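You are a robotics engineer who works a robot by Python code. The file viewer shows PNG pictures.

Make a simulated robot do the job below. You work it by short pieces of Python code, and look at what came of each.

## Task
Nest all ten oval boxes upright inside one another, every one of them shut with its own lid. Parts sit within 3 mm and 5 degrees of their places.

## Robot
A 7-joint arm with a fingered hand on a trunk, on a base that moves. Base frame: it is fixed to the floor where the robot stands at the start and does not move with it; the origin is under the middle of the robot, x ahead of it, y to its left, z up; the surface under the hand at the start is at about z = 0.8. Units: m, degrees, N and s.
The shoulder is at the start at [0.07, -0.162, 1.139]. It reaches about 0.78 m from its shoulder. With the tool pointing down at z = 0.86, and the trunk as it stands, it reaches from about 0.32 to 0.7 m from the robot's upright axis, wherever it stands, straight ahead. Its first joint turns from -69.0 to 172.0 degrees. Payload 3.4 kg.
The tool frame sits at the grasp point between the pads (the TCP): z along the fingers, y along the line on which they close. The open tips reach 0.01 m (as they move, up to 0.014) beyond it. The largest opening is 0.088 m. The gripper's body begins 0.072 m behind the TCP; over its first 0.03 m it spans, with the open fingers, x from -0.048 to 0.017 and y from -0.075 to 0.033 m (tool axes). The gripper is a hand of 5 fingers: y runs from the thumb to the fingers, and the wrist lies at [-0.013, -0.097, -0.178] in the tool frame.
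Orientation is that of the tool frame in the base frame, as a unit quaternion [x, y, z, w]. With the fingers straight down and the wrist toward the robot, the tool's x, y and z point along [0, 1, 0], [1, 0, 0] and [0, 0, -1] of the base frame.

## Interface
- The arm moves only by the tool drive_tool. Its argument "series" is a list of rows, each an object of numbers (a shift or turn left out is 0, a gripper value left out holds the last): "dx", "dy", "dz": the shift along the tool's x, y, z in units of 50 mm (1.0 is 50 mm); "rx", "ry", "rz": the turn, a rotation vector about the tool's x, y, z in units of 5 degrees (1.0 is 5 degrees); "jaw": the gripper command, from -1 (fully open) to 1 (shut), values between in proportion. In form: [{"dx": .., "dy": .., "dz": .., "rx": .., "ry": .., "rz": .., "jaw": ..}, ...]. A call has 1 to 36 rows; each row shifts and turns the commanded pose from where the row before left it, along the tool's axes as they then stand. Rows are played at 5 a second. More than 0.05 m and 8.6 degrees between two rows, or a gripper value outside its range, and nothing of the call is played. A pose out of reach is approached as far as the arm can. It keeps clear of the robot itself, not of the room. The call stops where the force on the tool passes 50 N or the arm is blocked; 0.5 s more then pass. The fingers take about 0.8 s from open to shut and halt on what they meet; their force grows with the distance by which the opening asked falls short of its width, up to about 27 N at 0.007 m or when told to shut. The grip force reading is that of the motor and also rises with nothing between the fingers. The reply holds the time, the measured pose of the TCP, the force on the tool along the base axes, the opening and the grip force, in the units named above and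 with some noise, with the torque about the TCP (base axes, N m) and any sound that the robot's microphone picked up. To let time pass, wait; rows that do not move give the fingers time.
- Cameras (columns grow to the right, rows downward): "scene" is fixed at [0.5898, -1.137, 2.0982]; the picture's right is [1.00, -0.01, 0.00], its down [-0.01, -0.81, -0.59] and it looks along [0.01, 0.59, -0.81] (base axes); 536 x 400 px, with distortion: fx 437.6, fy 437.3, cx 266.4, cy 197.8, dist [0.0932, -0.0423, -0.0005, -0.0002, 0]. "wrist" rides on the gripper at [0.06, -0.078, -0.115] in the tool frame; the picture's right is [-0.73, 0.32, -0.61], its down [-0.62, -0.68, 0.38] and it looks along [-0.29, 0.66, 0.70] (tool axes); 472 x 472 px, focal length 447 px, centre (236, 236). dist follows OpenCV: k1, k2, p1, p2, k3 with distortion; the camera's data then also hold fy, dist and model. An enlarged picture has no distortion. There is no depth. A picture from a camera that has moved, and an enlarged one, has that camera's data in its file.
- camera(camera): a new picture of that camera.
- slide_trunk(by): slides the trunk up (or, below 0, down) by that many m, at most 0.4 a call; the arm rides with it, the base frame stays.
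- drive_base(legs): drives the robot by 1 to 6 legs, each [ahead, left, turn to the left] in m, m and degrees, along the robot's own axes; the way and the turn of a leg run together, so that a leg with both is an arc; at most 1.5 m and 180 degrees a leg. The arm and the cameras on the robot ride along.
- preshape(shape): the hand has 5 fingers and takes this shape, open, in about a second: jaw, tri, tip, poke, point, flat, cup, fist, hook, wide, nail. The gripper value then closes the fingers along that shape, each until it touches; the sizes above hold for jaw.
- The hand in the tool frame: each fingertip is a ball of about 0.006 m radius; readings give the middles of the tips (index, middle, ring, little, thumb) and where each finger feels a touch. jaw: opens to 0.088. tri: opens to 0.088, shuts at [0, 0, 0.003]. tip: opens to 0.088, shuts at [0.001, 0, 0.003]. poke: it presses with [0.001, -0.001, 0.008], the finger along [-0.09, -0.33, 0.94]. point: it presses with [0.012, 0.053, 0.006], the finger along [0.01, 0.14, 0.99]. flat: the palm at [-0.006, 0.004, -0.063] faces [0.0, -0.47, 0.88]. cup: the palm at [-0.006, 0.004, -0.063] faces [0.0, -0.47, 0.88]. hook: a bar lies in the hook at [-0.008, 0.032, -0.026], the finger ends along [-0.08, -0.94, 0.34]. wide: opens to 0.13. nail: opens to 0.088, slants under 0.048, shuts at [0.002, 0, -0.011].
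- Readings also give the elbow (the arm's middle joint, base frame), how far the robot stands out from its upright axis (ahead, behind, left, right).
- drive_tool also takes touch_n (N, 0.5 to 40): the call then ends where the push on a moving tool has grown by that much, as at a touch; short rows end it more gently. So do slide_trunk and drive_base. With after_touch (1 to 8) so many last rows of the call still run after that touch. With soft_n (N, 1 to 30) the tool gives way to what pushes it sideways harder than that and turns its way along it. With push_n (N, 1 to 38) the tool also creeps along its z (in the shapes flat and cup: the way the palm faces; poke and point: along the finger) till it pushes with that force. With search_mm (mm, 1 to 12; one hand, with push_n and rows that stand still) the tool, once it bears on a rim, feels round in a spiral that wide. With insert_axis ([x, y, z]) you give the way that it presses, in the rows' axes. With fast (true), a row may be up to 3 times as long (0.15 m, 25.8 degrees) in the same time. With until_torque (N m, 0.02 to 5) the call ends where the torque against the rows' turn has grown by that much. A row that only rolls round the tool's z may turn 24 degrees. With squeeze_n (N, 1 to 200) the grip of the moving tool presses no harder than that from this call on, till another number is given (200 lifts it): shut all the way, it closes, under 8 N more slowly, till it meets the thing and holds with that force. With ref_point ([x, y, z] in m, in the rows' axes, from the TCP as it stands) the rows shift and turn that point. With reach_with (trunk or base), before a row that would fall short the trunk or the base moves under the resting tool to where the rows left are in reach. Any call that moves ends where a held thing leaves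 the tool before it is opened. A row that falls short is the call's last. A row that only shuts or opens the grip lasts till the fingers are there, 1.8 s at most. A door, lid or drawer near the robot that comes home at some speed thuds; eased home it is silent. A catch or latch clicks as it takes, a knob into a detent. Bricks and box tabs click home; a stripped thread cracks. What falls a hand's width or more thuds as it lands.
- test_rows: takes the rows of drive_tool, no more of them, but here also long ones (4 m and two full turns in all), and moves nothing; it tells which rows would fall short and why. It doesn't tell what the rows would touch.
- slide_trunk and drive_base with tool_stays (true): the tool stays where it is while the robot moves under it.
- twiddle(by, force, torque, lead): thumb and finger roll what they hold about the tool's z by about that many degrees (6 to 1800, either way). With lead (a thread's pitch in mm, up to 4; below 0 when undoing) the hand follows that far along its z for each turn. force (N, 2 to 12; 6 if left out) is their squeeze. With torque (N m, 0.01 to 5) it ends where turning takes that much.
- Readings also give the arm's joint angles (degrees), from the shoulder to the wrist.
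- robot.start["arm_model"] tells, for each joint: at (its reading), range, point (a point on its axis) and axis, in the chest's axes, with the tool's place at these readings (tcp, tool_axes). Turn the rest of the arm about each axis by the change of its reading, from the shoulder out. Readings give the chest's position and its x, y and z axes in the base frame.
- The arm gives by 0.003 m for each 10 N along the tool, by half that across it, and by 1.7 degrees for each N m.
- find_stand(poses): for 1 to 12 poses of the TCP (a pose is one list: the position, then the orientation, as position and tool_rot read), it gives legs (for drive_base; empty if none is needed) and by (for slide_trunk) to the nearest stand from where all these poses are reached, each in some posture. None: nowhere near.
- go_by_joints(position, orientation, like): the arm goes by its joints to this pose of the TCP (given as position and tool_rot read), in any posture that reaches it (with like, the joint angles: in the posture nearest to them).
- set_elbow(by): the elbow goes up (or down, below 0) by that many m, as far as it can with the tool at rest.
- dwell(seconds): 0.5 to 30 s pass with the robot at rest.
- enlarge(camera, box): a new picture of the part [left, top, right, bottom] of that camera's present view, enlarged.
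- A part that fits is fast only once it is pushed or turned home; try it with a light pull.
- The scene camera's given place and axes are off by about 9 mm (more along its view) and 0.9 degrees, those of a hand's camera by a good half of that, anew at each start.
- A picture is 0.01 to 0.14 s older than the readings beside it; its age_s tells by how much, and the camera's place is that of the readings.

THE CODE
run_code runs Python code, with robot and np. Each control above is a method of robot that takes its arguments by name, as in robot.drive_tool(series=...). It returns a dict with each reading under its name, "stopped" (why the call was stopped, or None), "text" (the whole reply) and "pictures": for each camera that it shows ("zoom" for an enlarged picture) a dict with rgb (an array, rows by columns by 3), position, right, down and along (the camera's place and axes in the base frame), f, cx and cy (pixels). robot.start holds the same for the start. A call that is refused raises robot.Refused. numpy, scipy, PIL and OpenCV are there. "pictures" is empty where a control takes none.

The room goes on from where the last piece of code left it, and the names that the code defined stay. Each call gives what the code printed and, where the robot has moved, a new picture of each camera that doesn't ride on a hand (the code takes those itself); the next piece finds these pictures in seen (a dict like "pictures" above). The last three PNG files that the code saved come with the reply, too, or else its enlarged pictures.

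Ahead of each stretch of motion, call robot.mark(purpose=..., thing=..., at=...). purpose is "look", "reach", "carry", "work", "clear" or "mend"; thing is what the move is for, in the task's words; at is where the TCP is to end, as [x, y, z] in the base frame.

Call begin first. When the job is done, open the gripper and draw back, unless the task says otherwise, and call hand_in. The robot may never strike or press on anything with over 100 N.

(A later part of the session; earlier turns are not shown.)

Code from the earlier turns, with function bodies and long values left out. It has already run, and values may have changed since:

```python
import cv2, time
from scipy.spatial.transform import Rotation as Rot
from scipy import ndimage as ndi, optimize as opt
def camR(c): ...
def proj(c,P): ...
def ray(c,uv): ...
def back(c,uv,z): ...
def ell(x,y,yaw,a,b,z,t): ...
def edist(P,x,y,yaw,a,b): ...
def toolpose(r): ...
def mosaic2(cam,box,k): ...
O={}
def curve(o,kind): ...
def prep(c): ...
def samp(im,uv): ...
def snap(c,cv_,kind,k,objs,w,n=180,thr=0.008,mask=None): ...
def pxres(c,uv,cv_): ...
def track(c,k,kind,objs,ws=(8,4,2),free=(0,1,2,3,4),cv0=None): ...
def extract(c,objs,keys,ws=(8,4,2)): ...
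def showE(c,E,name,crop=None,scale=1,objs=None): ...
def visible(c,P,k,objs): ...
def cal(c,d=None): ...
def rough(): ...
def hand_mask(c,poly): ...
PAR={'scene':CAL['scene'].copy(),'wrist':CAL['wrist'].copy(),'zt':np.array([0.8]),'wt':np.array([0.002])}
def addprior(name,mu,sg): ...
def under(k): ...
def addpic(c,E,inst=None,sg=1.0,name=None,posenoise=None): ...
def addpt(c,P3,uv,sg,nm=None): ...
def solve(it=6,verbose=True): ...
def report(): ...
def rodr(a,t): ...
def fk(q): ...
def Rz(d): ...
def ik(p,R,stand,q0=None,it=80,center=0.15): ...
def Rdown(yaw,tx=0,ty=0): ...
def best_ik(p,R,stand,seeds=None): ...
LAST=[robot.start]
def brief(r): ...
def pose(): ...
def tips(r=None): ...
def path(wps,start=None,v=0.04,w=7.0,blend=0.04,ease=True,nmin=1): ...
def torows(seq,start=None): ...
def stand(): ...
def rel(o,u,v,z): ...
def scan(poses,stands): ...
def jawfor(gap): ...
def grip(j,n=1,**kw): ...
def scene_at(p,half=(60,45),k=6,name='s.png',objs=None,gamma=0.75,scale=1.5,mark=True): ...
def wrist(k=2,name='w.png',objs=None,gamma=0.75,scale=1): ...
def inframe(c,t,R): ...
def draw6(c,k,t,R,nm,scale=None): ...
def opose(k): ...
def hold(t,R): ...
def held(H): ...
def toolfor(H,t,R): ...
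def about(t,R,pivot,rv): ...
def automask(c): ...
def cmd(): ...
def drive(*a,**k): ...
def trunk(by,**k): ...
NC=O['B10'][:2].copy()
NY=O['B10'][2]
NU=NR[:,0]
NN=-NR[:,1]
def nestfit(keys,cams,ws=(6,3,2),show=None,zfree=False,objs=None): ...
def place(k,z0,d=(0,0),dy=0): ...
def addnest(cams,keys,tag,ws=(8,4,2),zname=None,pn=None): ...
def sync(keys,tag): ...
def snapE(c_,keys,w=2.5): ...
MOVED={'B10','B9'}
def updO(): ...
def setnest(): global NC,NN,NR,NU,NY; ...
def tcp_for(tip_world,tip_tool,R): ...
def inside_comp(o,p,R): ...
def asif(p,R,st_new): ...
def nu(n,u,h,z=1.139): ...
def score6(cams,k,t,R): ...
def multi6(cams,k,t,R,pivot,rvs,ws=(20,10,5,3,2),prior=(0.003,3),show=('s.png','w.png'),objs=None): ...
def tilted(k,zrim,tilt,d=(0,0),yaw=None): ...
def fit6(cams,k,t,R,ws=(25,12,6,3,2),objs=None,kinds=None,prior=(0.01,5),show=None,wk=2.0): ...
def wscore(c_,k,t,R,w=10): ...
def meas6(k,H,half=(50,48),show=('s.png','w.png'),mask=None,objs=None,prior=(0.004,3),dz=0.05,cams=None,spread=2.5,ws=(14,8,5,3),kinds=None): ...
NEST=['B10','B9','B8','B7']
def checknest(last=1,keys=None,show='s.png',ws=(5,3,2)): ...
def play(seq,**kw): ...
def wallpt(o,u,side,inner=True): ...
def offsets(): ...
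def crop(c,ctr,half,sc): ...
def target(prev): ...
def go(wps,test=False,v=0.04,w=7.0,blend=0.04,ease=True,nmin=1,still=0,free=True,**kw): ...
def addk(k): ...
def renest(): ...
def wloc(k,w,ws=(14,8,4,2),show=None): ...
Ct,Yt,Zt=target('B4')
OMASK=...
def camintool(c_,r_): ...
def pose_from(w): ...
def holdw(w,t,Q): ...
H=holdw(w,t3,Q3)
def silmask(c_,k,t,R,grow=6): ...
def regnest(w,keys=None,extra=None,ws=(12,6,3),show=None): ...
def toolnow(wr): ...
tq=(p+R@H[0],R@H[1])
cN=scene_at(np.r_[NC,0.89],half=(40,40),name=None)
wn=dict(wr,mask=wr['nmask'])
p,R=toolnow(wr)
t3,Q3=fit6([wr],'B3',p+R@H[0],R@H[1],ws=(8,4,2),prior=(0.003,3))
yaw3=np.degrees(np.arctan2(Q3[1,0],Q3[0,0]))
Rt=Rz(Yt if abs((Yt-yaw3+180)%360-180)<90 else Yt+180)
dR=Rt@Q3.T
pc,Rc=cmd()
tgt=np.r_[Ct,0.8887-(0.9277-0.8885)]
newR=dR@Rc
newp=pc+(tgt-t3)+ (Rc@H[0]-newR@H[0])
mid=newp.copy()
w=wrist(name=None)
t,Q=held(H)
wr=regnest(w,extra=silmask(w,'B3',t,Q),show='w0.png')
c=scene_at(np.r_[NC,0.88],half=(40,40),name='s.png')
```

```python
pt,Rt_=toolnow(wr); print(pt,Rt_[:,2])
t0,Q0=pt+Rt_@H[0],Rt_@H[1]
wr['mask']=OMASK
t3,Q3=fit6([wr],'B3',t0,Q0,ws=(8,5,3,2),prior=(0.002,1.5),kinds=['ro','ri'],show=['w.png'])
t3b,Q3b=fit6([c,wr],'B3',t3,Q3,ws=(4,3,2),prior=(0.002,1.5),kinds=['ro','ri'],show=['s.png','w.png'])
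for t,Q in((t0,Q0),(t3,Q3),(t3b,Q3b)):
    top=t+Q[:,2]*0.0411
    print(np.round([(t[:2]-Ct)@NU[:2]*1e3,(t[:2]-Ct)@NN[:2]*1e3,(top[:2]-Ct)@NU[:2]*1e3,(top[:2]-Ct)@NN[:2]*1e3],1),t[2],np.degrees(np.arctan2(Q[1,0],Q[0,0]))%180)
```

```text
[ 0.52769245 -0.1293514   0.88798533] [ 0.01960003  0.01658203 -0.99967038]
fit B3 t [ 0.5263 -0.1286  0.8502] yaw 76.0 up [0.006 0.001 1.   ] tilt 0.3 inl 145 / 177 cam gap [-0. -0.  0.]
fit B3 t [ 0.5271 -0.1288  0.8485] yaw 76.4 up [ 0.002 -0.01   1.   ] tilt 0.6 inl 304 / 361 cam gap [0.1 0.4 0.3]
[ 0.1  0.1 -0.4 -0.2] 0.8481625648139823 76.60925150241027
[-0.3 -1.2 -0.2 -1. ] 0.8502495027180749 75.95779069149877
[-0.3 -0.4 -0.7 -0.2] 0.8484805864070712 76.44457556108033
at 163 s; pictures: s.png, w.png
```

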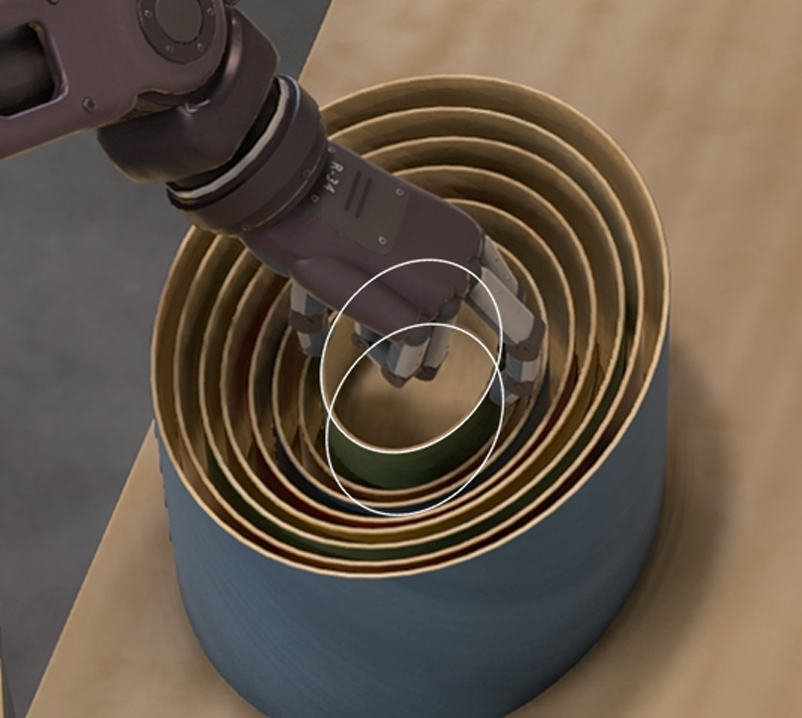

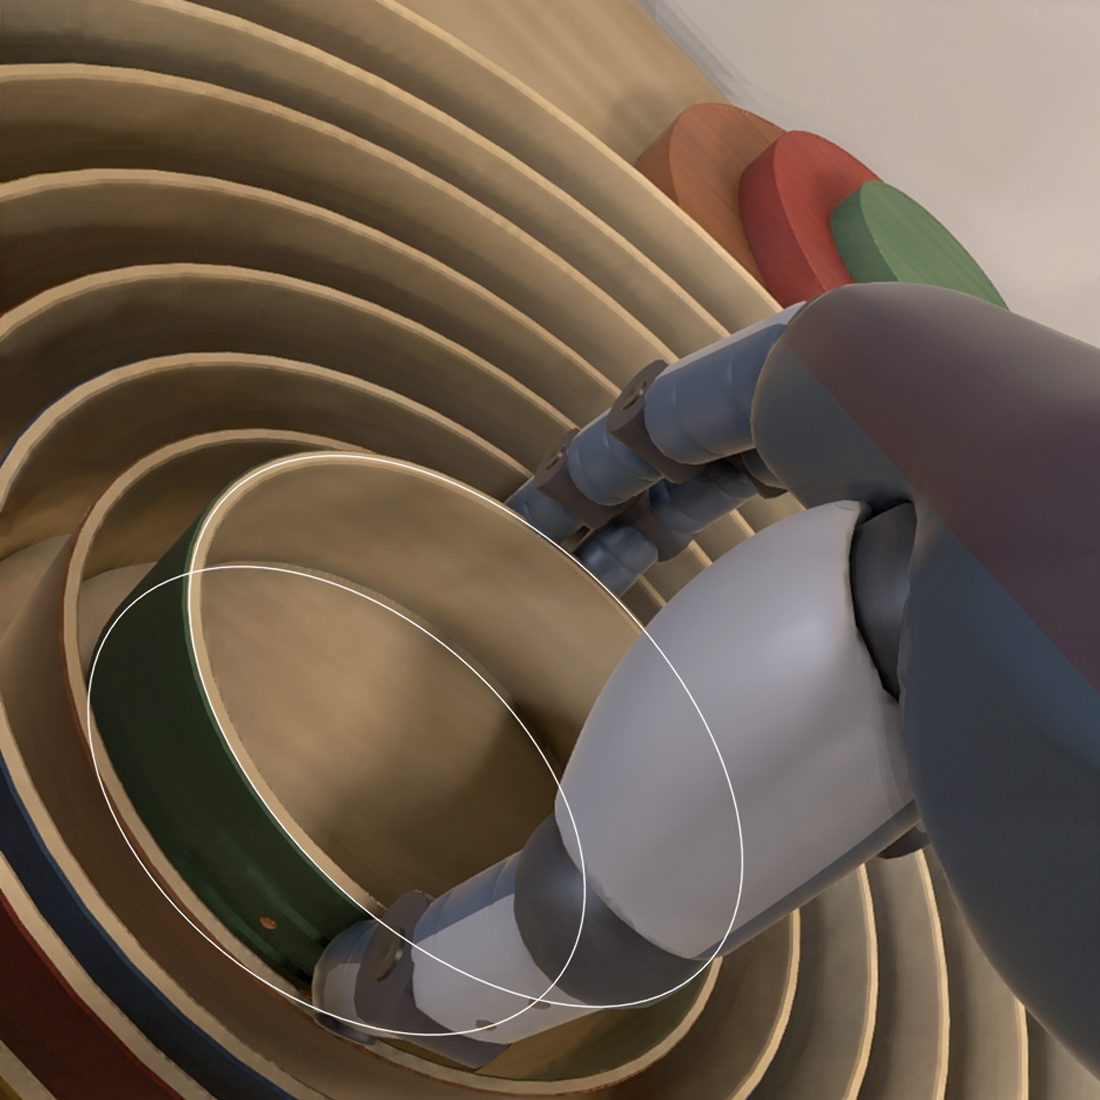

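```python
oB2=O['B2']
pg=np.r_[oB2[:2],oB2[6]-0.002]; Rg=Rdown(oB2[2]-90)
pn=np.r_[NC,0.88]; Rn=Rdown(NY-90)
sts=[np.r_[nu(n,u,h)[:3],1.138] for n in(0.12,0.15,0.18) for u in(-0.45,-0.35,-0.25,-0.15) for h in(-30,-15,0)]
scan([(pg,Rg),(pg+[0,0,0.15],Rg)],sts)
print()
scan([(pg,Rg),(pg+[0,0,0.15],Rg),(pn,Rn)],sts)
```

```text
[  0.054  -0.482 -15.      1.138] [40. 28.] n=0.180
[ 0.025 -0.474  0.     1.138] [39. 26.] n=0.150
[  0.025  -0.474 -15.      1.138] [28. 24.] n=0.150
[ 0.054 -0.482  0.     1.138] [37. 24.] n=0.180
[-0.004 -0.466  0.     1.138] [29. 23.] n=0.120
[  0.054  -0.482 -30.      1.138] [22. 21.] n=0.180

[-4.000e-03 -4.660e-01 -3.000e+01  1.138e+00] [-1 -1 -1] n=0.120
[-4.000e-03 -4.660e-01 -1.500e+01  1.138e+00] [11. 13. -1.] n=0.120
[-0.004 -0.466  0.     1.138] [29. 23. -1.] n=0.120
[ 2.300e-02 -3.690e-01 -3.000e+01  1.138e+00] [-1 -1 -1] n=0.120
[  0.023  -0.369 -15.      1.138] [-1 -1 -1] n=0.120
[ 0.023 -0.369  0.     1.138] [ 8.  7. -1.] n=0.120
at 163 s; pictures: none, as the robot has not moved
```

```python
stB2=np.array([0.025,-0.474,0.])
pre=np.r_[oB2[:2],0.99]; 
p1,R1=asif(pre,Rg,stB2); print(p1,R1[:,1])
robot.mark(purpose='clear',thing='green box 3',at=[float(x) for x in p1])
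grip(jawfor(0.0745),n=1)
pc,Rc=cmd()
r=go([(pc+[0,0,0.06],Rc),(np.r_[pc[:2]+0.3*(p1[:2]-pc[:2]),0.985],Rc),(p1,R1,jawfor(0.070))],v=0.04,still=1)
addk('B3'); MOVED.add('B3')
c=checknest(); offsets()
```

```text
[ 0.54348986 -0.278443    0.99      ] [ 0.96870346 -0.24822089  0.        ]
t 164.4 stop None p [0.5257, -0.1292, 0.8899] yaw -13.8 zaxis [ 0.022  0.017 -1.   ] F [0.8, -0.8, 0.7] T [0.0, 0.03, -0.01] gap 0.0751 ff 0.2
   q [98.0, 37.8, -115.2, 102.4, -128.5, 55.3, -98.3] base [0.0104, 0.1245, -14.9] chest [0.0076, 0.1235, 1.1345] {'mean force': [0.13, -0.05, 0.09], "joints allow a turn about the tool's z of": [90.0, -30.0]}
   tips [[0.0064, 0.0435, 0.0036], [-0.0082, 0.0426, 0.0026], [-0.0213, -0.0048, -0.0509], [-0.0305, -0.006, -0.0548], [0.0017, -0.0451, 0.0016]]
t 166.4 stop None p [0.5425, -0.2783, 0.9892] yaw -14.0 zaxis [-0.001  0.002 -1.   ] F [0.1, 0.2, -0.1] T [0.01, 0.01, -0.03] gap 0.0722 ff 0.0
   q [107.6, 48.3, -112.0, 82.5, -99.8, 52.4, -140.8] base [0.0104, 0.1245, -14.9] chest [0.0088, 0.1222, 1.1357] {"joints allow a turn about the tool's z of": [80.0, -10.0]}
   rows 9 err mm [-1.   0.1 -0.8] deg [0.09 0.07 0.4 ]
B10 along 0.0 far 0.1 mm yaw -0.1 ztop 0.9141 inl 310 / 318
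B9 along -1.1 far -0.6 mm yaw -0.4 ztop 0.9075 inl 302 / 307
B8 along 0.2 far 0.2 mm yaw -3.4 ztop 0.9012 inl 288 / 301
B7 along 0.5 far -1.7 mm yaw -3.1 ztop 0.8949 inl 273 / 287
B6 along -0.4 far -0.5 mm yaw -2.4 ztop 0.8887 inl 263 / 277
B5 along 0.8 far -1.8 mm yaw -1.6 ztop 0.8820 inl 219 / 245
B4 along 0.4 far -0.8 mm yaw -3.1 ztop 0.8759 inl 194 / 230
B3 along -1.2 far -1.5 mm yaw -0.6 ztop 0.8698 inl 114 / 144
B10 abs 0.0 0.1 yaw -0.1
B9 abs -1.1 -0.6 yaw -0.4  rel -1.2 -0.7 |1.3| yaw -0.3
B8 abs 0.2 0.2 yaw -3.4  rel 1.3 0.8 |1.5| yaw -3.0
B7 abs 0.5 -1.7 yaw -3.1  rel 0.3 -1.9 |1.9| yaw 0.4
B6 abs -0.4 -0.5 yaw -2.4  rel -0.9 1.2 |1.5| yaw 0.6
B5 abs 0.8 -1.8 yaw -1.6  rel 1.2 -1.3 |1.8| yaw 0.9
B4 abs 0.4 -0.8 yaw -3.1  rel -0.5 0.9 |1.1| yaw -1.5
B3 abs -1.2 -1.5 yaw -0.6  rel -1.5 -0.7 |1.7| yaw 2.5
at 166 s; pictures: scene, s.png
```

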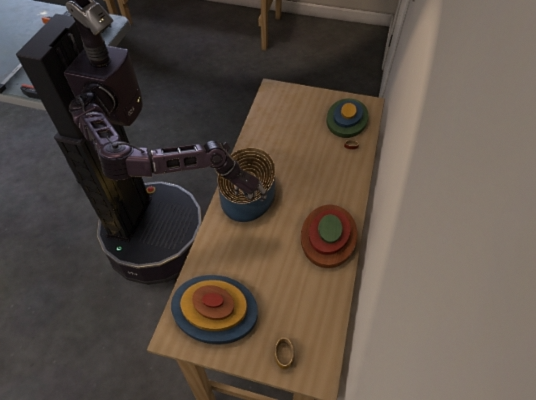

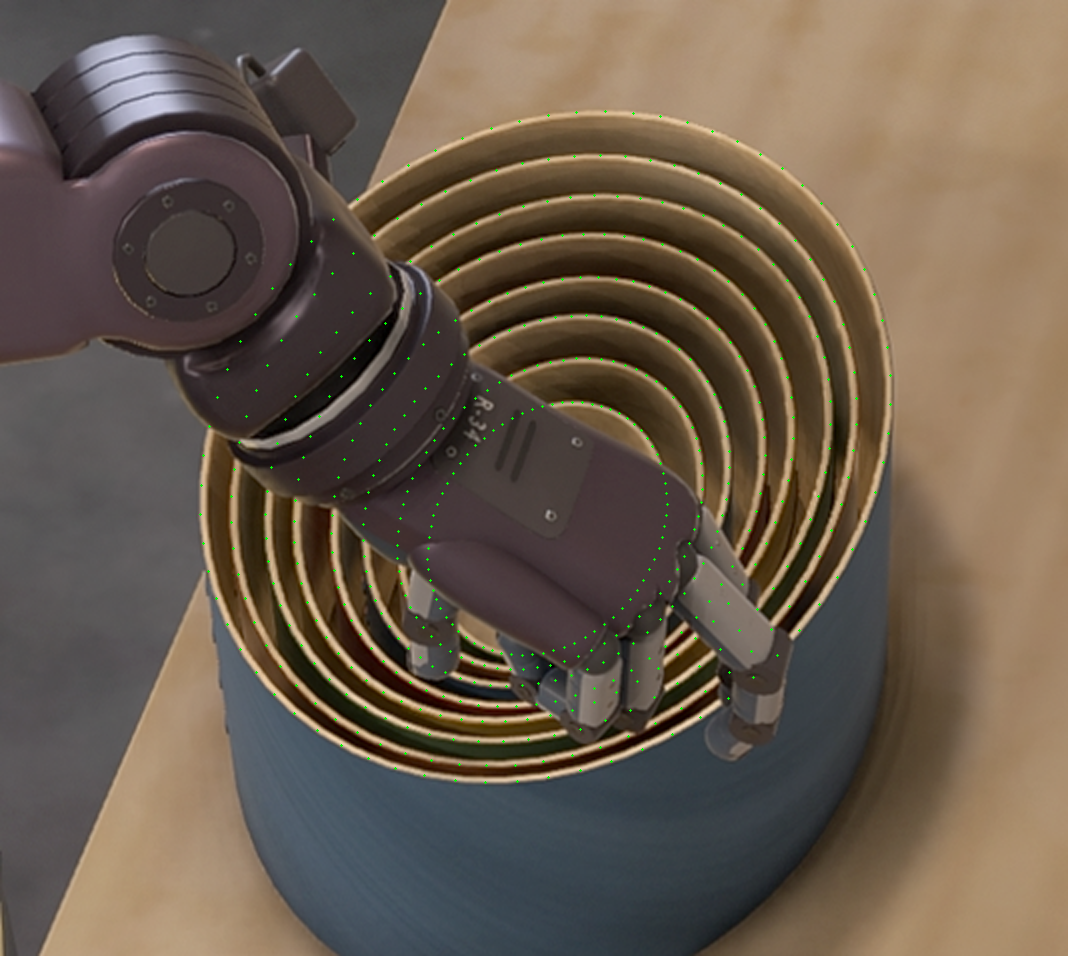

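```python
robot.mark(purpose='reach',thing='yellow box 2',at=[float(x) for x in pg])
r=drive(*stB2)
c=checknest(); offsets()
w=wrist(name='w.png',objs={'B2':O['B2']})
```

```text
t 170.5 stop None p [0.6482, -0.7185, 0.9907] yaw 1.0 zaxis [ 0.  0. -1.] F [0.5, -0.6, 0.2] T [0.0, 0.01, 0.03] gap 0.0722 ff 0.1
   q [107.7, 48.3, -112.0, 82.6, -100.0, 52.4, -140.5] base [0.0255, -0.4687, 0.0] chest [0.0269, -0.4724, 1.1361] 
B10 along 0.0 far -0.0 mm yaw -0.0 ztop 0.9141 inl 361 / 361
B9 along -1.1 far -0.7 mm yaw -0.3 ztop 0.9075 inl 361 / 361
B8 along 0.1 far 0.1 mm yaw -3.1 ztop 0.9012 inl 361 / 361
B7 along 0.4 far -1.8 mm yaw -2.8 ztop 0.8949 inl 361 / 361
B6 along -0.5 far -0.5 mm yaw -2.2 ztop 0.8887 inl 361 / 361
B5 along 0.6 far -1.7 mm yaw -0.9 ztop 0.8820 inl 361 / 361
B4 along 0.0 far -0.6 mm yaw -2.2 ztop 0.8759 inl 361 / 361
B3 along -1.6 far -1.0 mm yaw 1.1 ztop 0.8698 inl 361 / 361
B10 abs 0.0 -0.0 yaw -0.0
B9 abs -1.1 -0.7 yaw -0.3  rel -1.2 -0.7 |1.3| yaw -0.3
B8 abs 0.1 0.1 yaw -3.1  rel 1.2 0.8 |1.5| yaw -2.8
B7 abs 0.4 -1.8 yaw -2.8  rel 0.3 -1.8 |1.9| yaw 0.3
B6 abs -0.5 -0.5 yaw -2.2  rel -0.9 1.2 |1.5| yaw 0.5
B5 abs 0.6 -1.7 yaw -0.9  rel 1.1 -1.2 |1.6| yaw 1.3
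B4 abs 0.0 -0.6 yaw -2.2  rel -0.5 1.1 |1.2| yaw -1.3
B3 abs -1.6 -1.0 yaw 1.1  rel -1.6 -0.3 |1.6| yaw 3.3
at 170 s; pictures: scene, s.png, w.png
```

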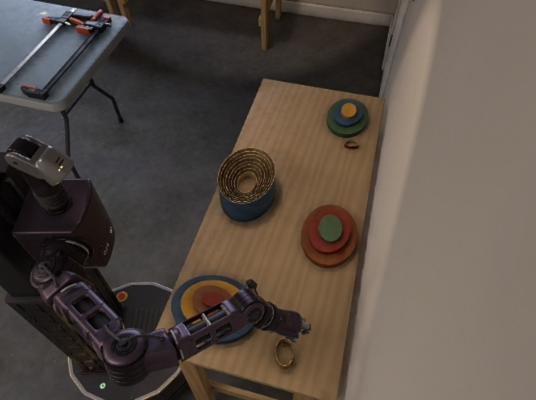

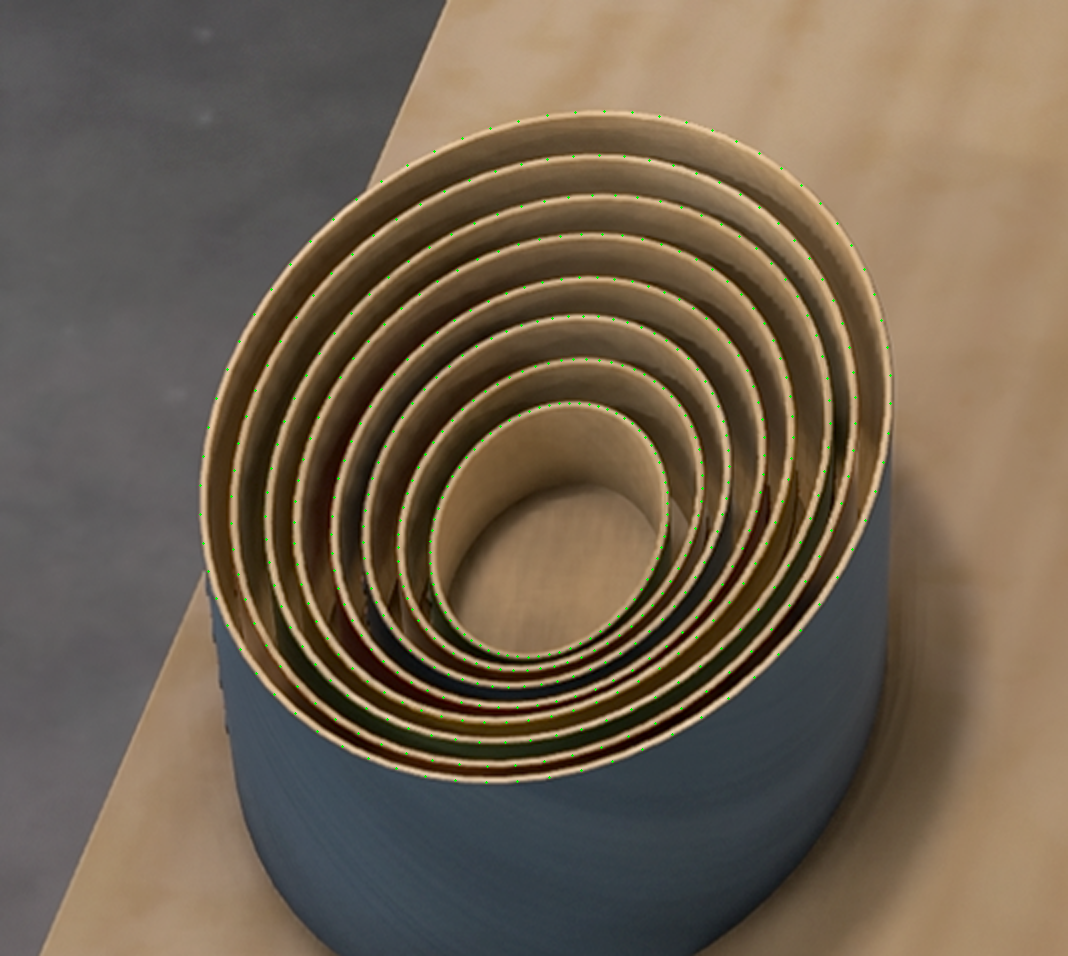

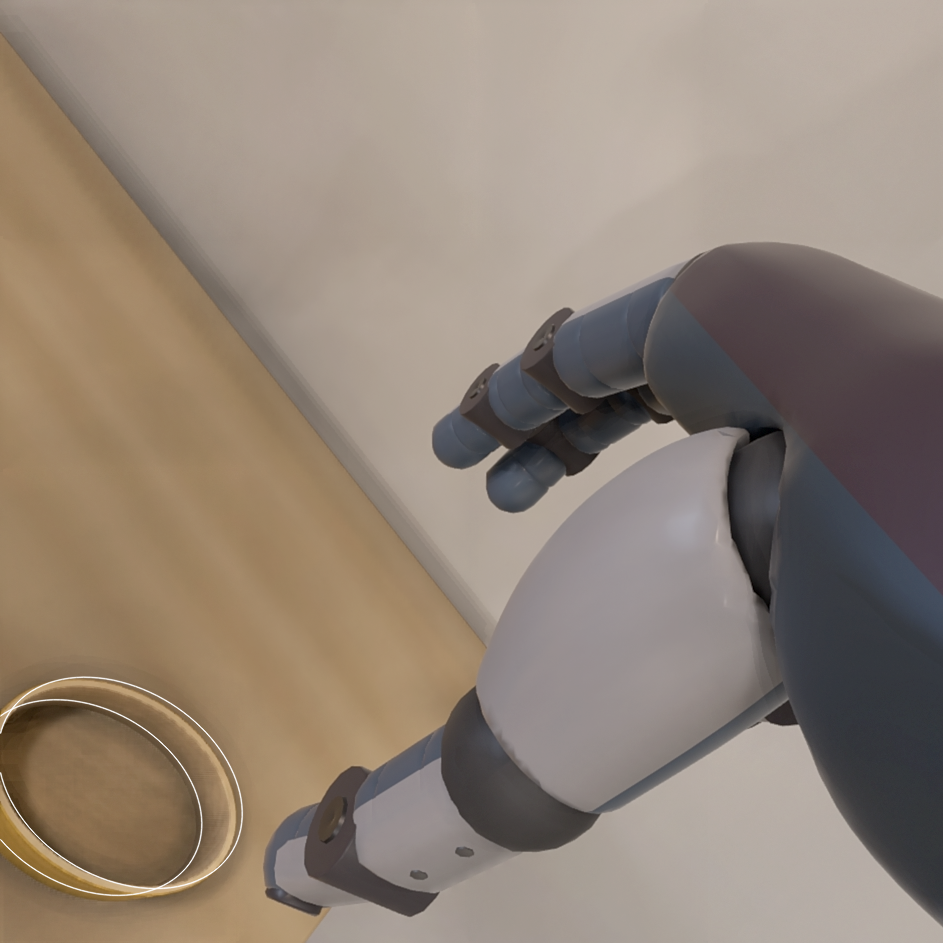

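```python
w['mask']=OMASK
o=wloc('B2',w); print(o)
Rg=Rdown(o[2]-90)
r=go([(np.r_[o[:2],0.852],Rg)],still=2)
w=wrist(name=None); w['mask']=OMASK
o=wloc('B2',w,show=['w.png']); print(o)
```

```text
fit B2 t [ 0.6444 -0.7223  0.8002] yaw 90.4 up [ 0.001 -0.002  1.   ] tilt 0.1 inl 287 / 310 cam gap [-0.  0.  0.]
[ 6.44397084e-01 -7.22348046e-01  9.03565328e+01  3.88976402e-02
  2.56726930e-02  8.00168991e-01  8.31734867e-01]
t 172.2 stop None p [0.6465, -0.7218, 0.852] yaw 0.4 zaxis [-0.003 -0.    -1.   ] F [0.3, 0.7, 0.2] T [0.02, -0.03, -0.03] gap 0.0722 ff 0.0
   q [91.5, 46.8, -114.6, 79.7, -114.7, 38.4, -129.7] base [0.0254, -0.4687, 0.0] chest [0.0269, -0.472, 1.1362] {'mean force': [-0.32, -0.04, -0.8], "joints allow a turn about the tool's z of": [90.0, -10.0]}
   rows 8 err mm [2.1 0.5 0. ] deg [-0.    0.16  0.05]
fit B2 t [ 0.6454 -0.7216  0.7986] yaw 90.2 up [-0.006 -0.002  1.   ] tilt 0.4 inl 189 / 262 cam gap [-0.  0. -0.]
[ 6.45383958e-01 -7.21554029e-01  9.02334622e+01  3.88976402e-02
  2.56726930e-02  7.98636243e-01  8.30202119e-01]
at 172 s; pictures: scene, w.png
```

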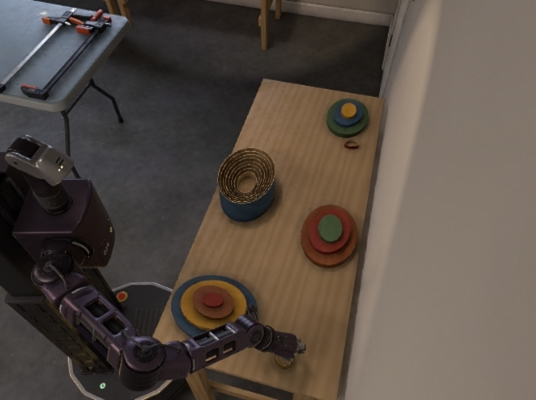

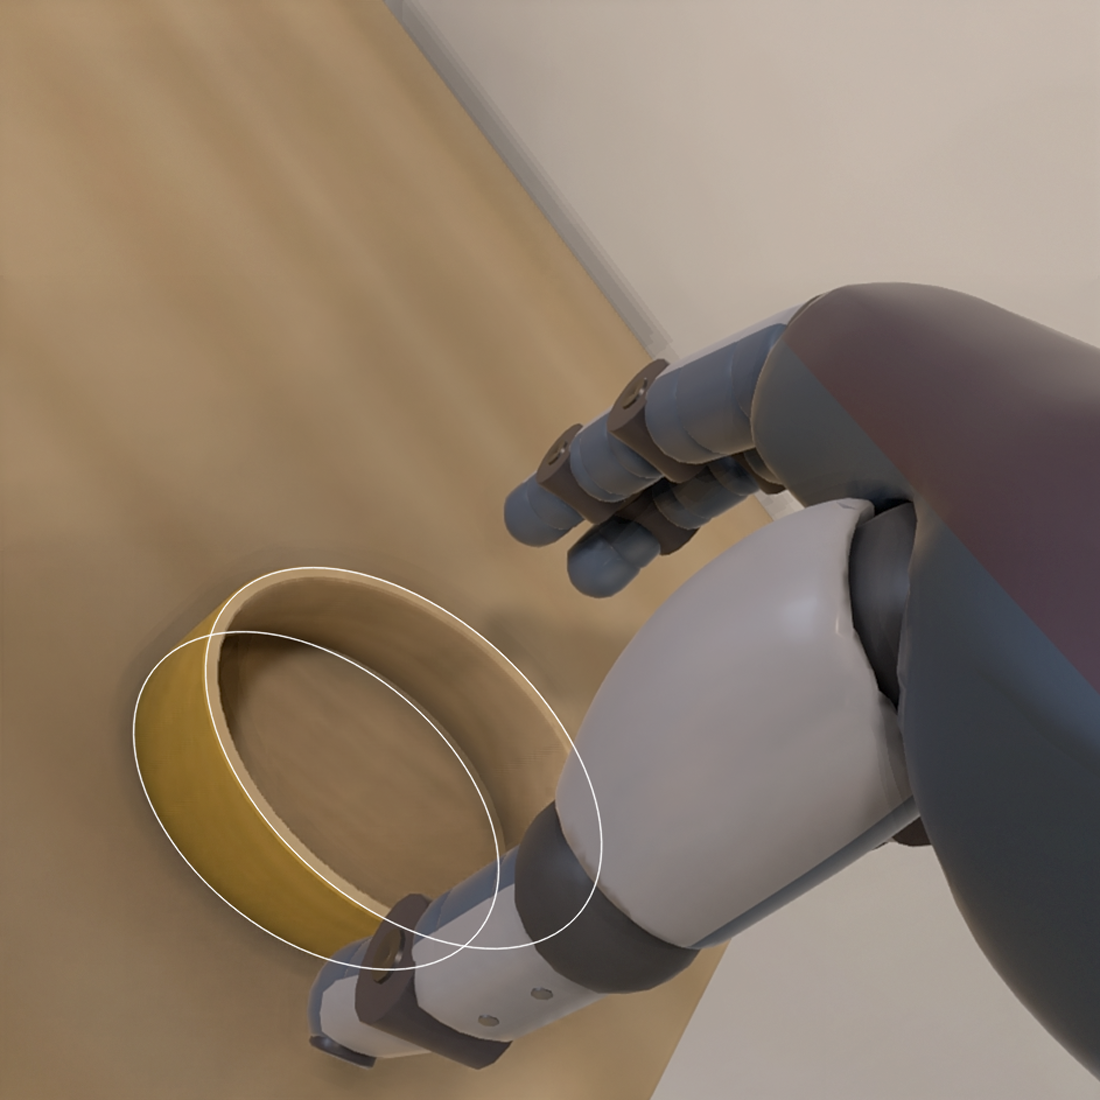

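```python
Rg=Rdown(o[2]-90)
r=go([(np.r_[o[:2]+Rg[:2,1]*0.0006,0.8293],Rg,jawfor(0.060))],v=0.02,still=1)
grip(1,squeeze_n=6)
w=wrist(name=None); w['mask']=OMASK
o2=wloc('B2',w,show=['w.png']); print(o2)
H=holdw(w,np.r_[o2[:2],o2[5]],Rz(o2[2])); print(H)
```

```text
t 173.7 stop None p [0.6454, -0.7217, 0.8283] yaw 0.2 zaxis [ 0.003  0.003 -1.   ] F [-0.2, 0.2, 0.4] T [-0.02, 0.07, 0.02] gap 0.0601 ff 0.1
   q [88.3, 45.9, -114.5, 78.2, -118.3, 36.3, -126.5] base [0.0254, -0.4687, 0.0] chest [0.0269, -0.472, 1.1362] {"joints allow a turn about the tool's z of": [100.0, -10.0]}
   rows 5 err mm [-0.6 -0.1 -1. ] deg [ 0.16 -0.16 -0.07]
t 175.1 stop None p [0.6455, -0.7218, 0.8284] yaw 0.2 zaxis [ 0.003  0.003 -1.   ] F [0.0, 0.5, 0.7] T [-0.01, 0.0, 0.0] gap 0.0471 ff 6.4
   q [88.3, 45.9, -114.5, 78.2, -118.3, 36.3, -126.5] base [0.0254, -0.4687, 0.0] chest [0.0269, -0.472, 1.1362] {'mean force': [0.13, 0.25, -0.07], 'touch': [[0.0073, 0.0247, 0.0033], [-0.0073, 0.0261, 0.0031], None, None, [-0.0003, -0.0263, 0.002]], "joints allow a turn about the tool's z of": [100.0, -10.0]}
   tips [[0.008, 0.0297, 0.003], [-0.0076, 0.031, 0.0034], [-0.0211, -0.006, -0.0499], [-0.0298, -0.0077, -0.0549], [-0.0004, -0.03, 0.0021]]
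fit B2 t [ 0.6442 -0.7214  0.7987] yaw 90.5 up [-0.004  0.001  1.   ] tilt 0.3 inl 162 / 206 cam gap [-0.  0. -0.]
[ 6.44181879e-01 -7.21373630e-01  9.05318782e+01  3.88976402e-02
  2.56726930e-02  7.98705707e-01  8.30271582e-01]
(array([-8.69316259e-04,  6.21488658e-05,  2.95814124e-02]), array([[ 0.99998573, -0.00502778,  0.00180447],
       [-0.0050323 , -0.99998419,  0.00250868],
       [ 0.00179183, -0.00251773, -0.99999523]]))
at 175 s; pictures: scene, w.png
```

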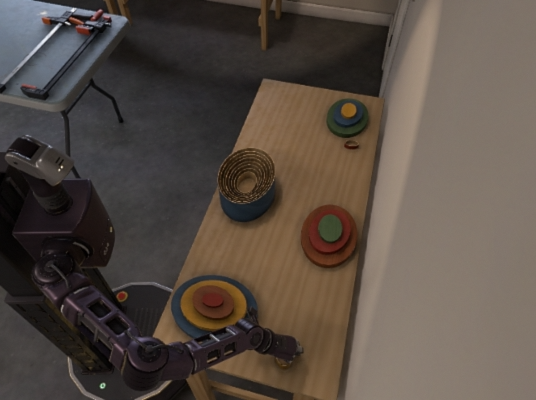

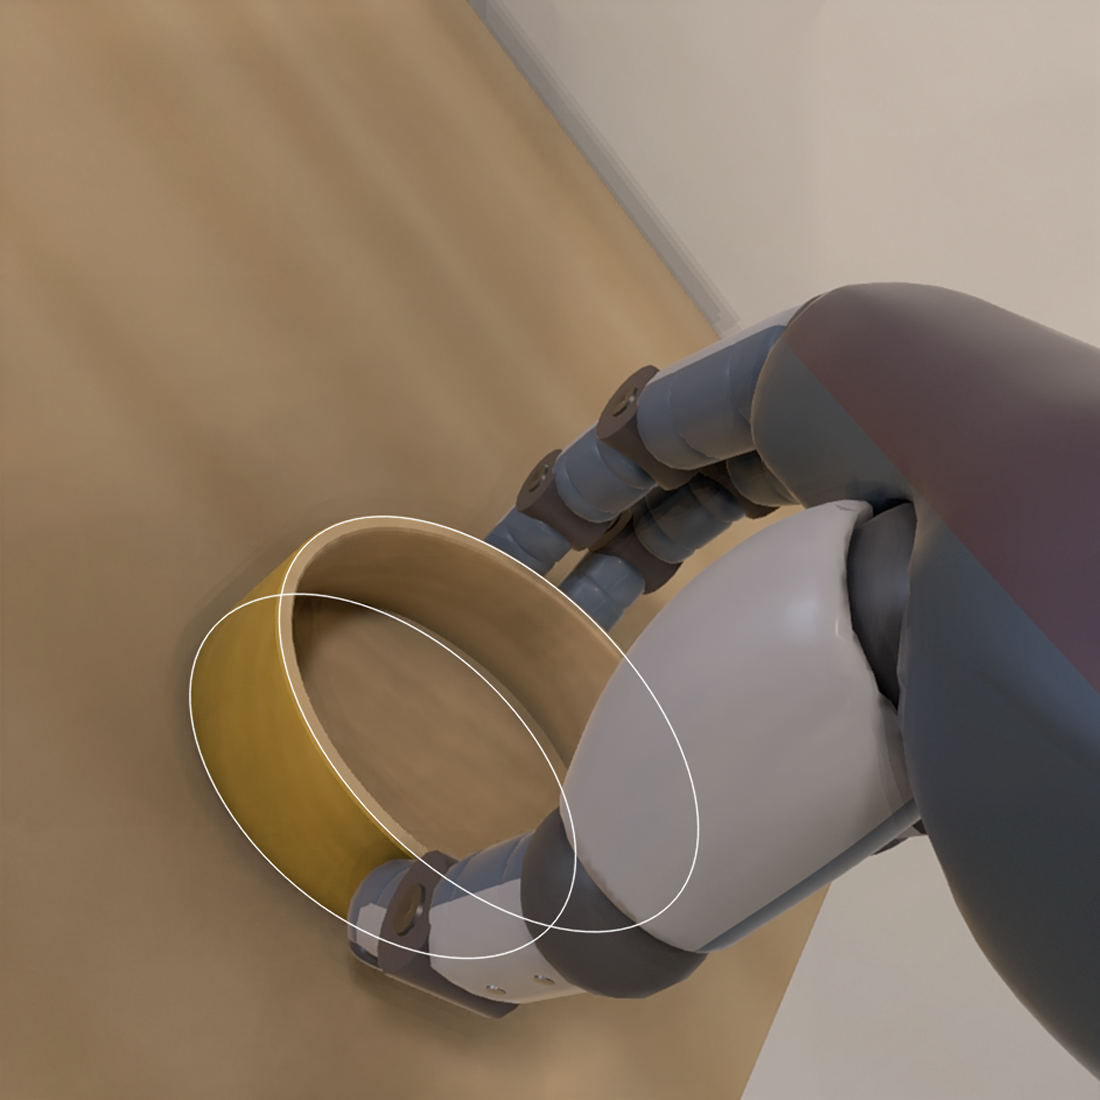

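```python
oB1=O['B1']; pB1=np.r_[oB1[:2],0.82]
pn=np.r_[NC,0.877]
sts=[np.r_[nu(n,u,h)[:3],cz] for n in(0.05,0.12,0.18) for u in(0.0,0.1,0.2,0.3,0.4,0.5) for h in(-75,-45,-15,15,45) for cz in (1.138,)]
for nm,ps in [('B1 long',[(pB1,Rdown(-6.5))]),('B1 -96',[(pB1,Rdown(-96.5))]),('B1 83',[(pB1,Rdown(83.5))]),('nest-104',[(pn,Rdown(-104)),(pn+[0,0,0.09],Rdown(-104))]),('nest76',[(pn,Rdown(76)),(pn+[0,0,0.09],Rdown(76))])]:
    print(nm); scan(ps,sts)
```

```text
B1 long
[ 0.195  0.257 45.     1.138] [44.] n=0.120
[ 0.28   0.338 45.     1.138] [40.] n=0.180
[ 0.169  0.161 45.     1.138] [39.] n=0.120
[ 0.28   0.338 15.     1.138] [38.] n=0.180
[ 0.306  0.434 45.     1.138] [37.] n=0.180
[ 0.253  0.241 45.     1.138] [35.] n=0.180
B1 -96
[ 0.306  0.434 45.     1.138] [3.] n=0.180
[ 0.306  0.434 15.     1.138] [1.] n=0.180
[ 4.800e-02 -1.300e-02 -7.500e+01  1.138e+00] [-1] n=0.050
[ 4.800e-02 -1.300e-02 -4.500e+01  1.138e+00] [-1] n=0.050
[ 4.800e-02 -1.300e-02 -1.500e+01  1.138e+00] [-1] n=0.050
[ 4.800e-02 -1.300e-02  1.500e+01  1.138e+00] [-1] n=0.050
B1 83
[ 4.800e-02 -1.300e-02 -7.500e+01  1.138e+00] [-1] n=0.050
[ 4.800e-02 -1.300e-02 -4.500e+01  1.138e+00] [-1] n=0.050
[ 4.800e-02 -1.300e-02 -1.500e+01  1.138e+00] [-1] n=0.050
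[ 4.800e-02 -1.300e-02  1.500e+01  1.138e+00] [-1] n=0.050
[ 4.800e-02 -1.300e-02  4.500e+01  1.138e+00] [-1] n=0.050
[  0.075   0.083 -75.      1.138] [-1] n=0.050
nest-104
[ 0.181  0.469 15.     1.138] [16. 21.] n=0.050
[ 0.248  0.45  15.     1.138] [25. 16.] n=0.120
[ 0.222  0.354 15.     1.138] [17. 12.] n=0.120
[ 0.075  0.083 45.     1.138] [16.  9.] n=0.050
[ 0.195  0.257 15.     1.138] [ 8. 10.] n=0.120
[ 0.306  0.434 15.     1.138] [21.  8.] n=0.180
nest76
[ 4.800e-02 -1.300e-02 -7.500e+01  1.138e+00] [-1 -1] n=0.050
[ 4.800e-02 -1.300e-02 -4.500e+01  1.138e+00] [-1 -1] n=0.050
[ 4.800e-02 -1.300e-02 -1.500e+01  1.138e+00] [-1 -1] n=0.050
[ 4.800e-02 -1.300e-02  1.500e+01  1.138e+00] [-1 -1] n=0.050
[ 4.800e-02 -1.300e-02  4.500e+01  1.138e+00] [-1 -1] n=0.050
[  0.075   0.083 -75.      1.138] [-1 -1] n=0.050
at 175 s; pictures: none, as the robot has not moved
```

```python
stN=np.array([0.01,0.12,-15.])
Ct,Yt,Zt=target('B3'); print(Ct,Yt,Zt)
Rb=Rz(Yt); pT,RT=toolfor(H,np.r_[Ct,0.935],Rb); print(pT,RT[:,1])
p1,R1=asif(pT,RT,stN); print(p1,R1[:,1])
robot.mark(purpose='carry',thing='yellow box 2',at=[float(Ct[0]),float(Ct[1]),0.88])
pc,Rc=cmd()
r=go([(pc+[0,0,0.06],Rc),(p1,R1)],v=0.04)
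r=drive(*stN)
```

```text
[ 0.52734819 -0.12941833] 76.63430874208541 0.8328123796152216
[ 0.52740829 -0.12859326  0.96458268] [ 0.9717358  -0.23605771  0.00250868]
[ 0.59142862 -0.57600668  0.96458268] [0.99962172 0.0273882  0.00250868]
t 177.2 stop None p [0.5913, -0.5768, 0.963] yaw 1.8 zaxis [ 0.004  0.001 -1.   ] F [-0.2, -0.6, -0.2] T [0.01, -0.05, 0.01] gap 0.0469 ff 5.9
   q [105.7, 38.8, -110.9, 103.6, -117.1, 61.4, -106.5] base [0.0254, -0.4687, 0.0] chest [0.028, -0.4706, 1.1359] {'touch': [[0.0077, 0.025, 0.003], [-0.0064, 0.0259, 0.0029], None, None, [-0.0001, -0.0266, 0.0013]], "joints allow a turn about the tool's z of": [80.0, -40.0]}
   rows 8 err mm [-0.1 -0.8 -1.6] deg [-0.02 -0.1   0.21]
t 180.7 stop None p [0.5258, -0.1274, 0.9631] yaw -13.3 zaxis [ 0.006  0.002 -1.   ] F [-1.0, -0.3, -0.5] T [0.0, 0.0, -0.02] gap 0.0469 ff 6.0
   q [105.7, 38.9, -110.8, 103.6, -117.0, 61.4, -106.6] base [0.0093, 0.1272, -15.0] chest [0.0098, 0.1228, 1.1373] {'touch': [[0.0065, 0.0246, 0.003], [-0.0074, 0.0259, 0.0042], None, None, [-0.0014, -0.0263, 0.0032]]}
at 181 s; pictures: scene
```

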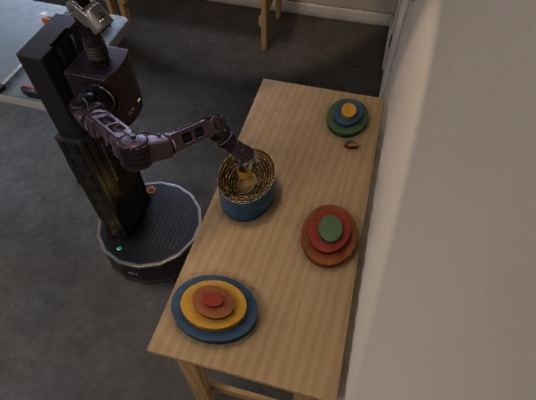

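```python
def measure(k,mask=None,usescene=True,kinds=None,prior=(0.002,1.5),ws=(8,5,3,2),keys=None):
    global H
    w=wrist(name=None); w['mask']=OMASK if mask is None else mask
    t,Q=held(H); wr=regnest(w,keys=keys,extra=silmask(w,k,t,Q,grow=10))
    pt,Rt_=toolnow(wr); t0,Q0=pt+Rt_@H[0],Rt_@H[1]; h=PAR['s'+k][2]
    kinds=kinds or (['ro','ri','bo'] if k[0]=='B' else ['to','bo'])
    objs={j:O[j] for j in NEST}
    c=scene_at(np.r_[NC,t0[2]+0.02],half=(40,40),name=None)
    ta,Qa=fit6([wr],k,t0,Q0,ws=ws,prior=prior,kinds=kinds,objs=objs)
    tb,Qb=fit6([c,wr],k,ta,Qa,ws=(4,3,2),prior=prior,kinds=kinds,objs=objs,show=['s.png','w.png'])
    for nm,t,Q in(('held',t0,Q0),('wrist',ta,Qa),('both',tb,Qb)):
        top=t+Q[:,2]*h
        print(nm,'bottom/top along,far',np.round([(t[:2]-Ct)@NU[:2]*1e3,(t[:2]-Ct)@NN[:2]*1e3,(top[:2]-Ct)@NU[:2]*1e3,(top[:2]-Ct)@NN[:2]*1e3],1),'z %.4f dyaw %.1f'%(t[2],(np.degrees(np.arctan2(Q[1,0],Q[0,0]))-Yt+90)%180-90))
    print('true tool',np.round(pt,4))
    return (t0,Q0),(ta,Qa),(tb,Qb),(pt,Rt_),wr,c
def avgpose(*ps):
    return np.mean([p[0] for p in ps],0),Rot.from_matrix([p[1] for p in ps]).mean().as_matrix()
def relto(tQ,t,yaw=None,R=None):
    """commanded tool pose that takes the held thing from measured tQ to t,yaw"""
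    t0,Q0=tQ; y0=np.degrees(np.arctan2(Q0[1,0],Q0[0,0]))
    if R is None: yaw=Yt if yaw is None else yaw; R=Rz(y0+(yaw-y0+90)%180-90)
    dR=R@Q0.T; pc,Rc=cmd(); nR=dR@Rc
    return pc+(np.array(t)-t0)+(Rc@H[0]-nR@H[0]),nR
Yt=76.0; Ct=np.array([0.5275,-0.1290])
pT,RT=toolfor(H,np.r_[Ct,0.872],Rz(Yt))
r=go([(pT,RT)],v=0.025,still=2)
M=measure('B2')
```

```text
t 182.5 stop None p [0.5283, -0.1275, 0.9031] yaw -14.5 zaxis [ 0.001  0.006 -1.   ] F [0.0, -0.6, -1.1] T [-0.02, 0.04, -0.05] gap 0.0468 ff 5.9
   q [98.0, 37.6, -112.7, 101.9, -125.9, 58.3, -100.9] base [0.0093, 0.1273, -15.0] chest [0.0094, 0.1238, 1.1372] {'mean force': [-0.02, 0.1, -0.12], 'touch': [[0.0073, 0.0248, 0.0029], [-0.007, 0.0264, 0.0039], None, None, [-0.001, -0.0257, 0.0036]], "joints allow a turn about the tool's z of": [90.0, -40.0]}
   rows 7 err mm [0.7 0.7 1.5] deg [ 0.26  0.12 -0.25]
reg deg [-0.02  0.02  0.01] mm [ 1.5 -2.4 -0.9] inl 628 / 815
fit B2 t [ 0.5282 -0.1298  0.8705] yaw 74.8 up [-0.015 -0.005  1.   ] tilt 0.9 inl 144 / 205 cam gap [-0. -0. -0.]
fit B2 t [ 0.5278 -0.1289  0.8711] yaw 76.3 up [-0.011 -0.023  1.   ] tilt 1.4 inl 403 / 461 cam gap [ 0.1 -0.1 -0.1]
held bottom/top along,far [-0.5  1.3 -0.6  1.4] z 0.8708 dyaw -0.1
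wrist bottom/top along,far [-0.6  0.9 -0.9  0.5] z 0.8705 dyaw -1.2
both bottom/top along,far [ 0.1  0.3 -0.6  0.1] z 0.8711 dyaw 0.3
true tool [ 0.5287 -0.1291  0.9004]
at 183 s; pictures: scene, s.png, w.png
```

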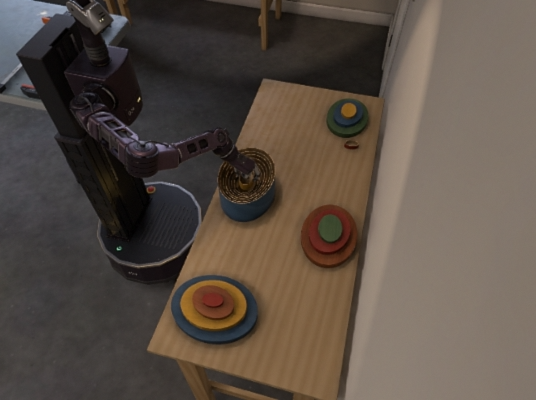

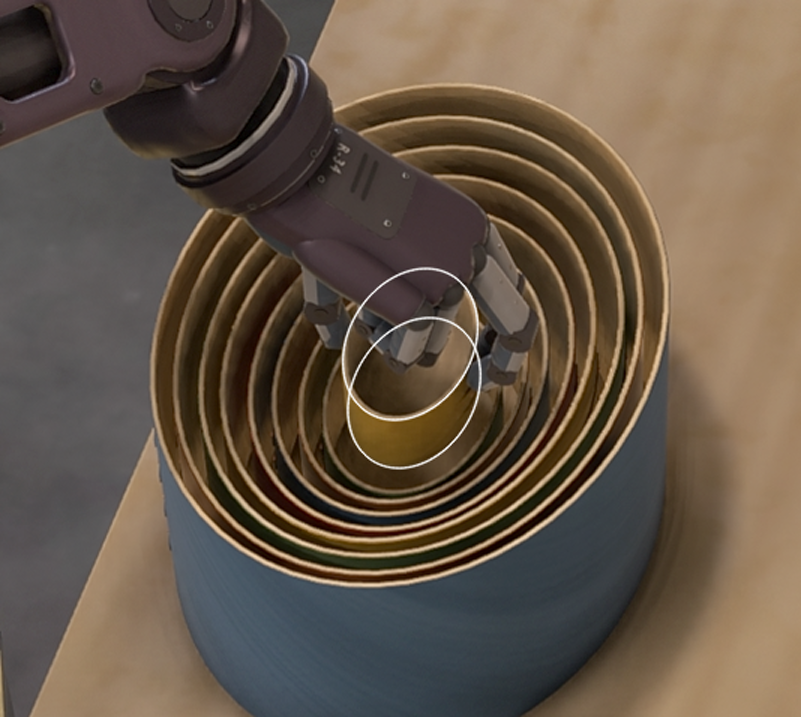

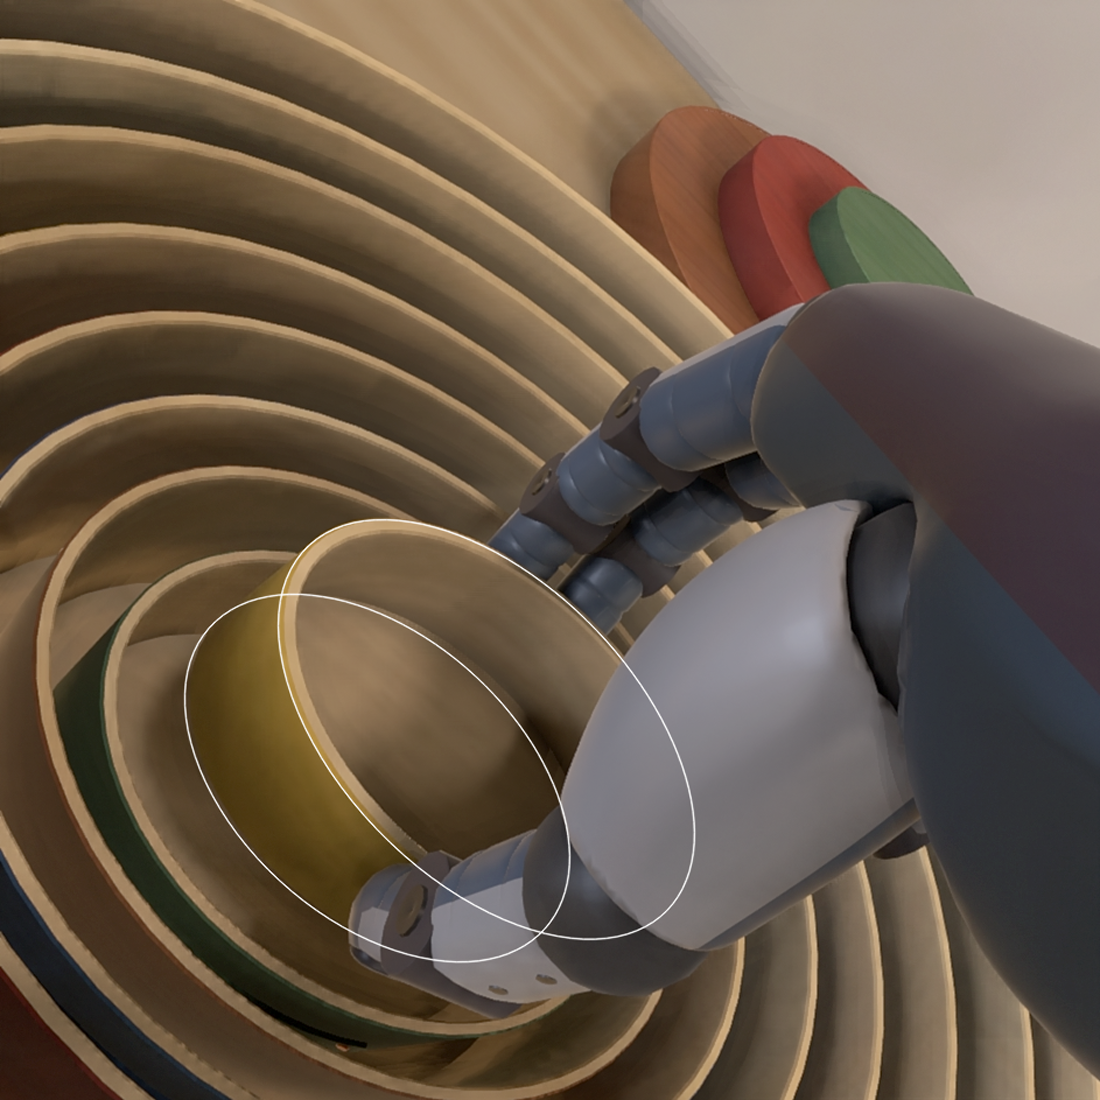

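```python
tQ=avgpose(M[0],M[1],M[2])
pT,RT=relto(tQ,np.r_[Ct,tQ[0][2]-0.020],R=tQ[1])
r=go([(pT,RT)],v=0.012,still=2)
M=measure('B2')
```

```text
t 184.0 stop None p [0.5279, -0.1278, 0.8821] yaw -14.5 zaxis [ 0.001  0.006 -1.   ] F [0.8, -0.6, -0.2] T [0.01, -0.04, -0.03] gap 0.0468 ff 6.1
   q [95.5, 37.2, -113.2, 101.1, -128.7, 57.2, -99.4] base [0.0093, 0.1272, -15.0] chest [0.0094, 0.1238, 1.1372] {'mean force': [-0.02, 0.0, 0.11], 'touch': [[0.0071, 0.0251, 0.0029], [-0.0067, 0.0257, 0.004], None, None, [-0.0007, -0.0265, 0.0031]], "joints allow a turn about the tool's z of": [90.0, -30.0]}
   rows 6 err mm [ 0.6 -0.6 -0.5] deg [ 0.09  0.04 -0.09]
reg deg [0.01 0.04 0.03] mm [ 0.5 -1.3 -0.9] inl 562 / 797
fit B2 t [ 0.528  -0.1297  0.8498] yaw 77.1 up [-0.014 -0.03   0.999] tilt 1.9 inl 106 / 172 cam gap [ 0.  0. -0.]
fit B2 t [ 0.5262 -0.1296  0.8515] yaw 76.5 up [ 0.006 -0.018  1.   ] tilt 1.1 inl 330 / 421 cam gap [ 0.1 -0.1 -0. ]
held bottom/top along,far [-0.7  0.1 -0.8  0.2] z 0.8511 dyaw -0.1
wrist bottom/top along,far [-0.5  0.7 -1.6  0.5] z 0.8498 dyaw 1.1
both bottom/top along,far [-0.9 -1.1 -1.4 -0.8] z 0.8515 dyaw 0.5
true tool [ 0.5276 -0.129   0.8807]
at 184 s; pictures: scene, s.png, w.png
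```

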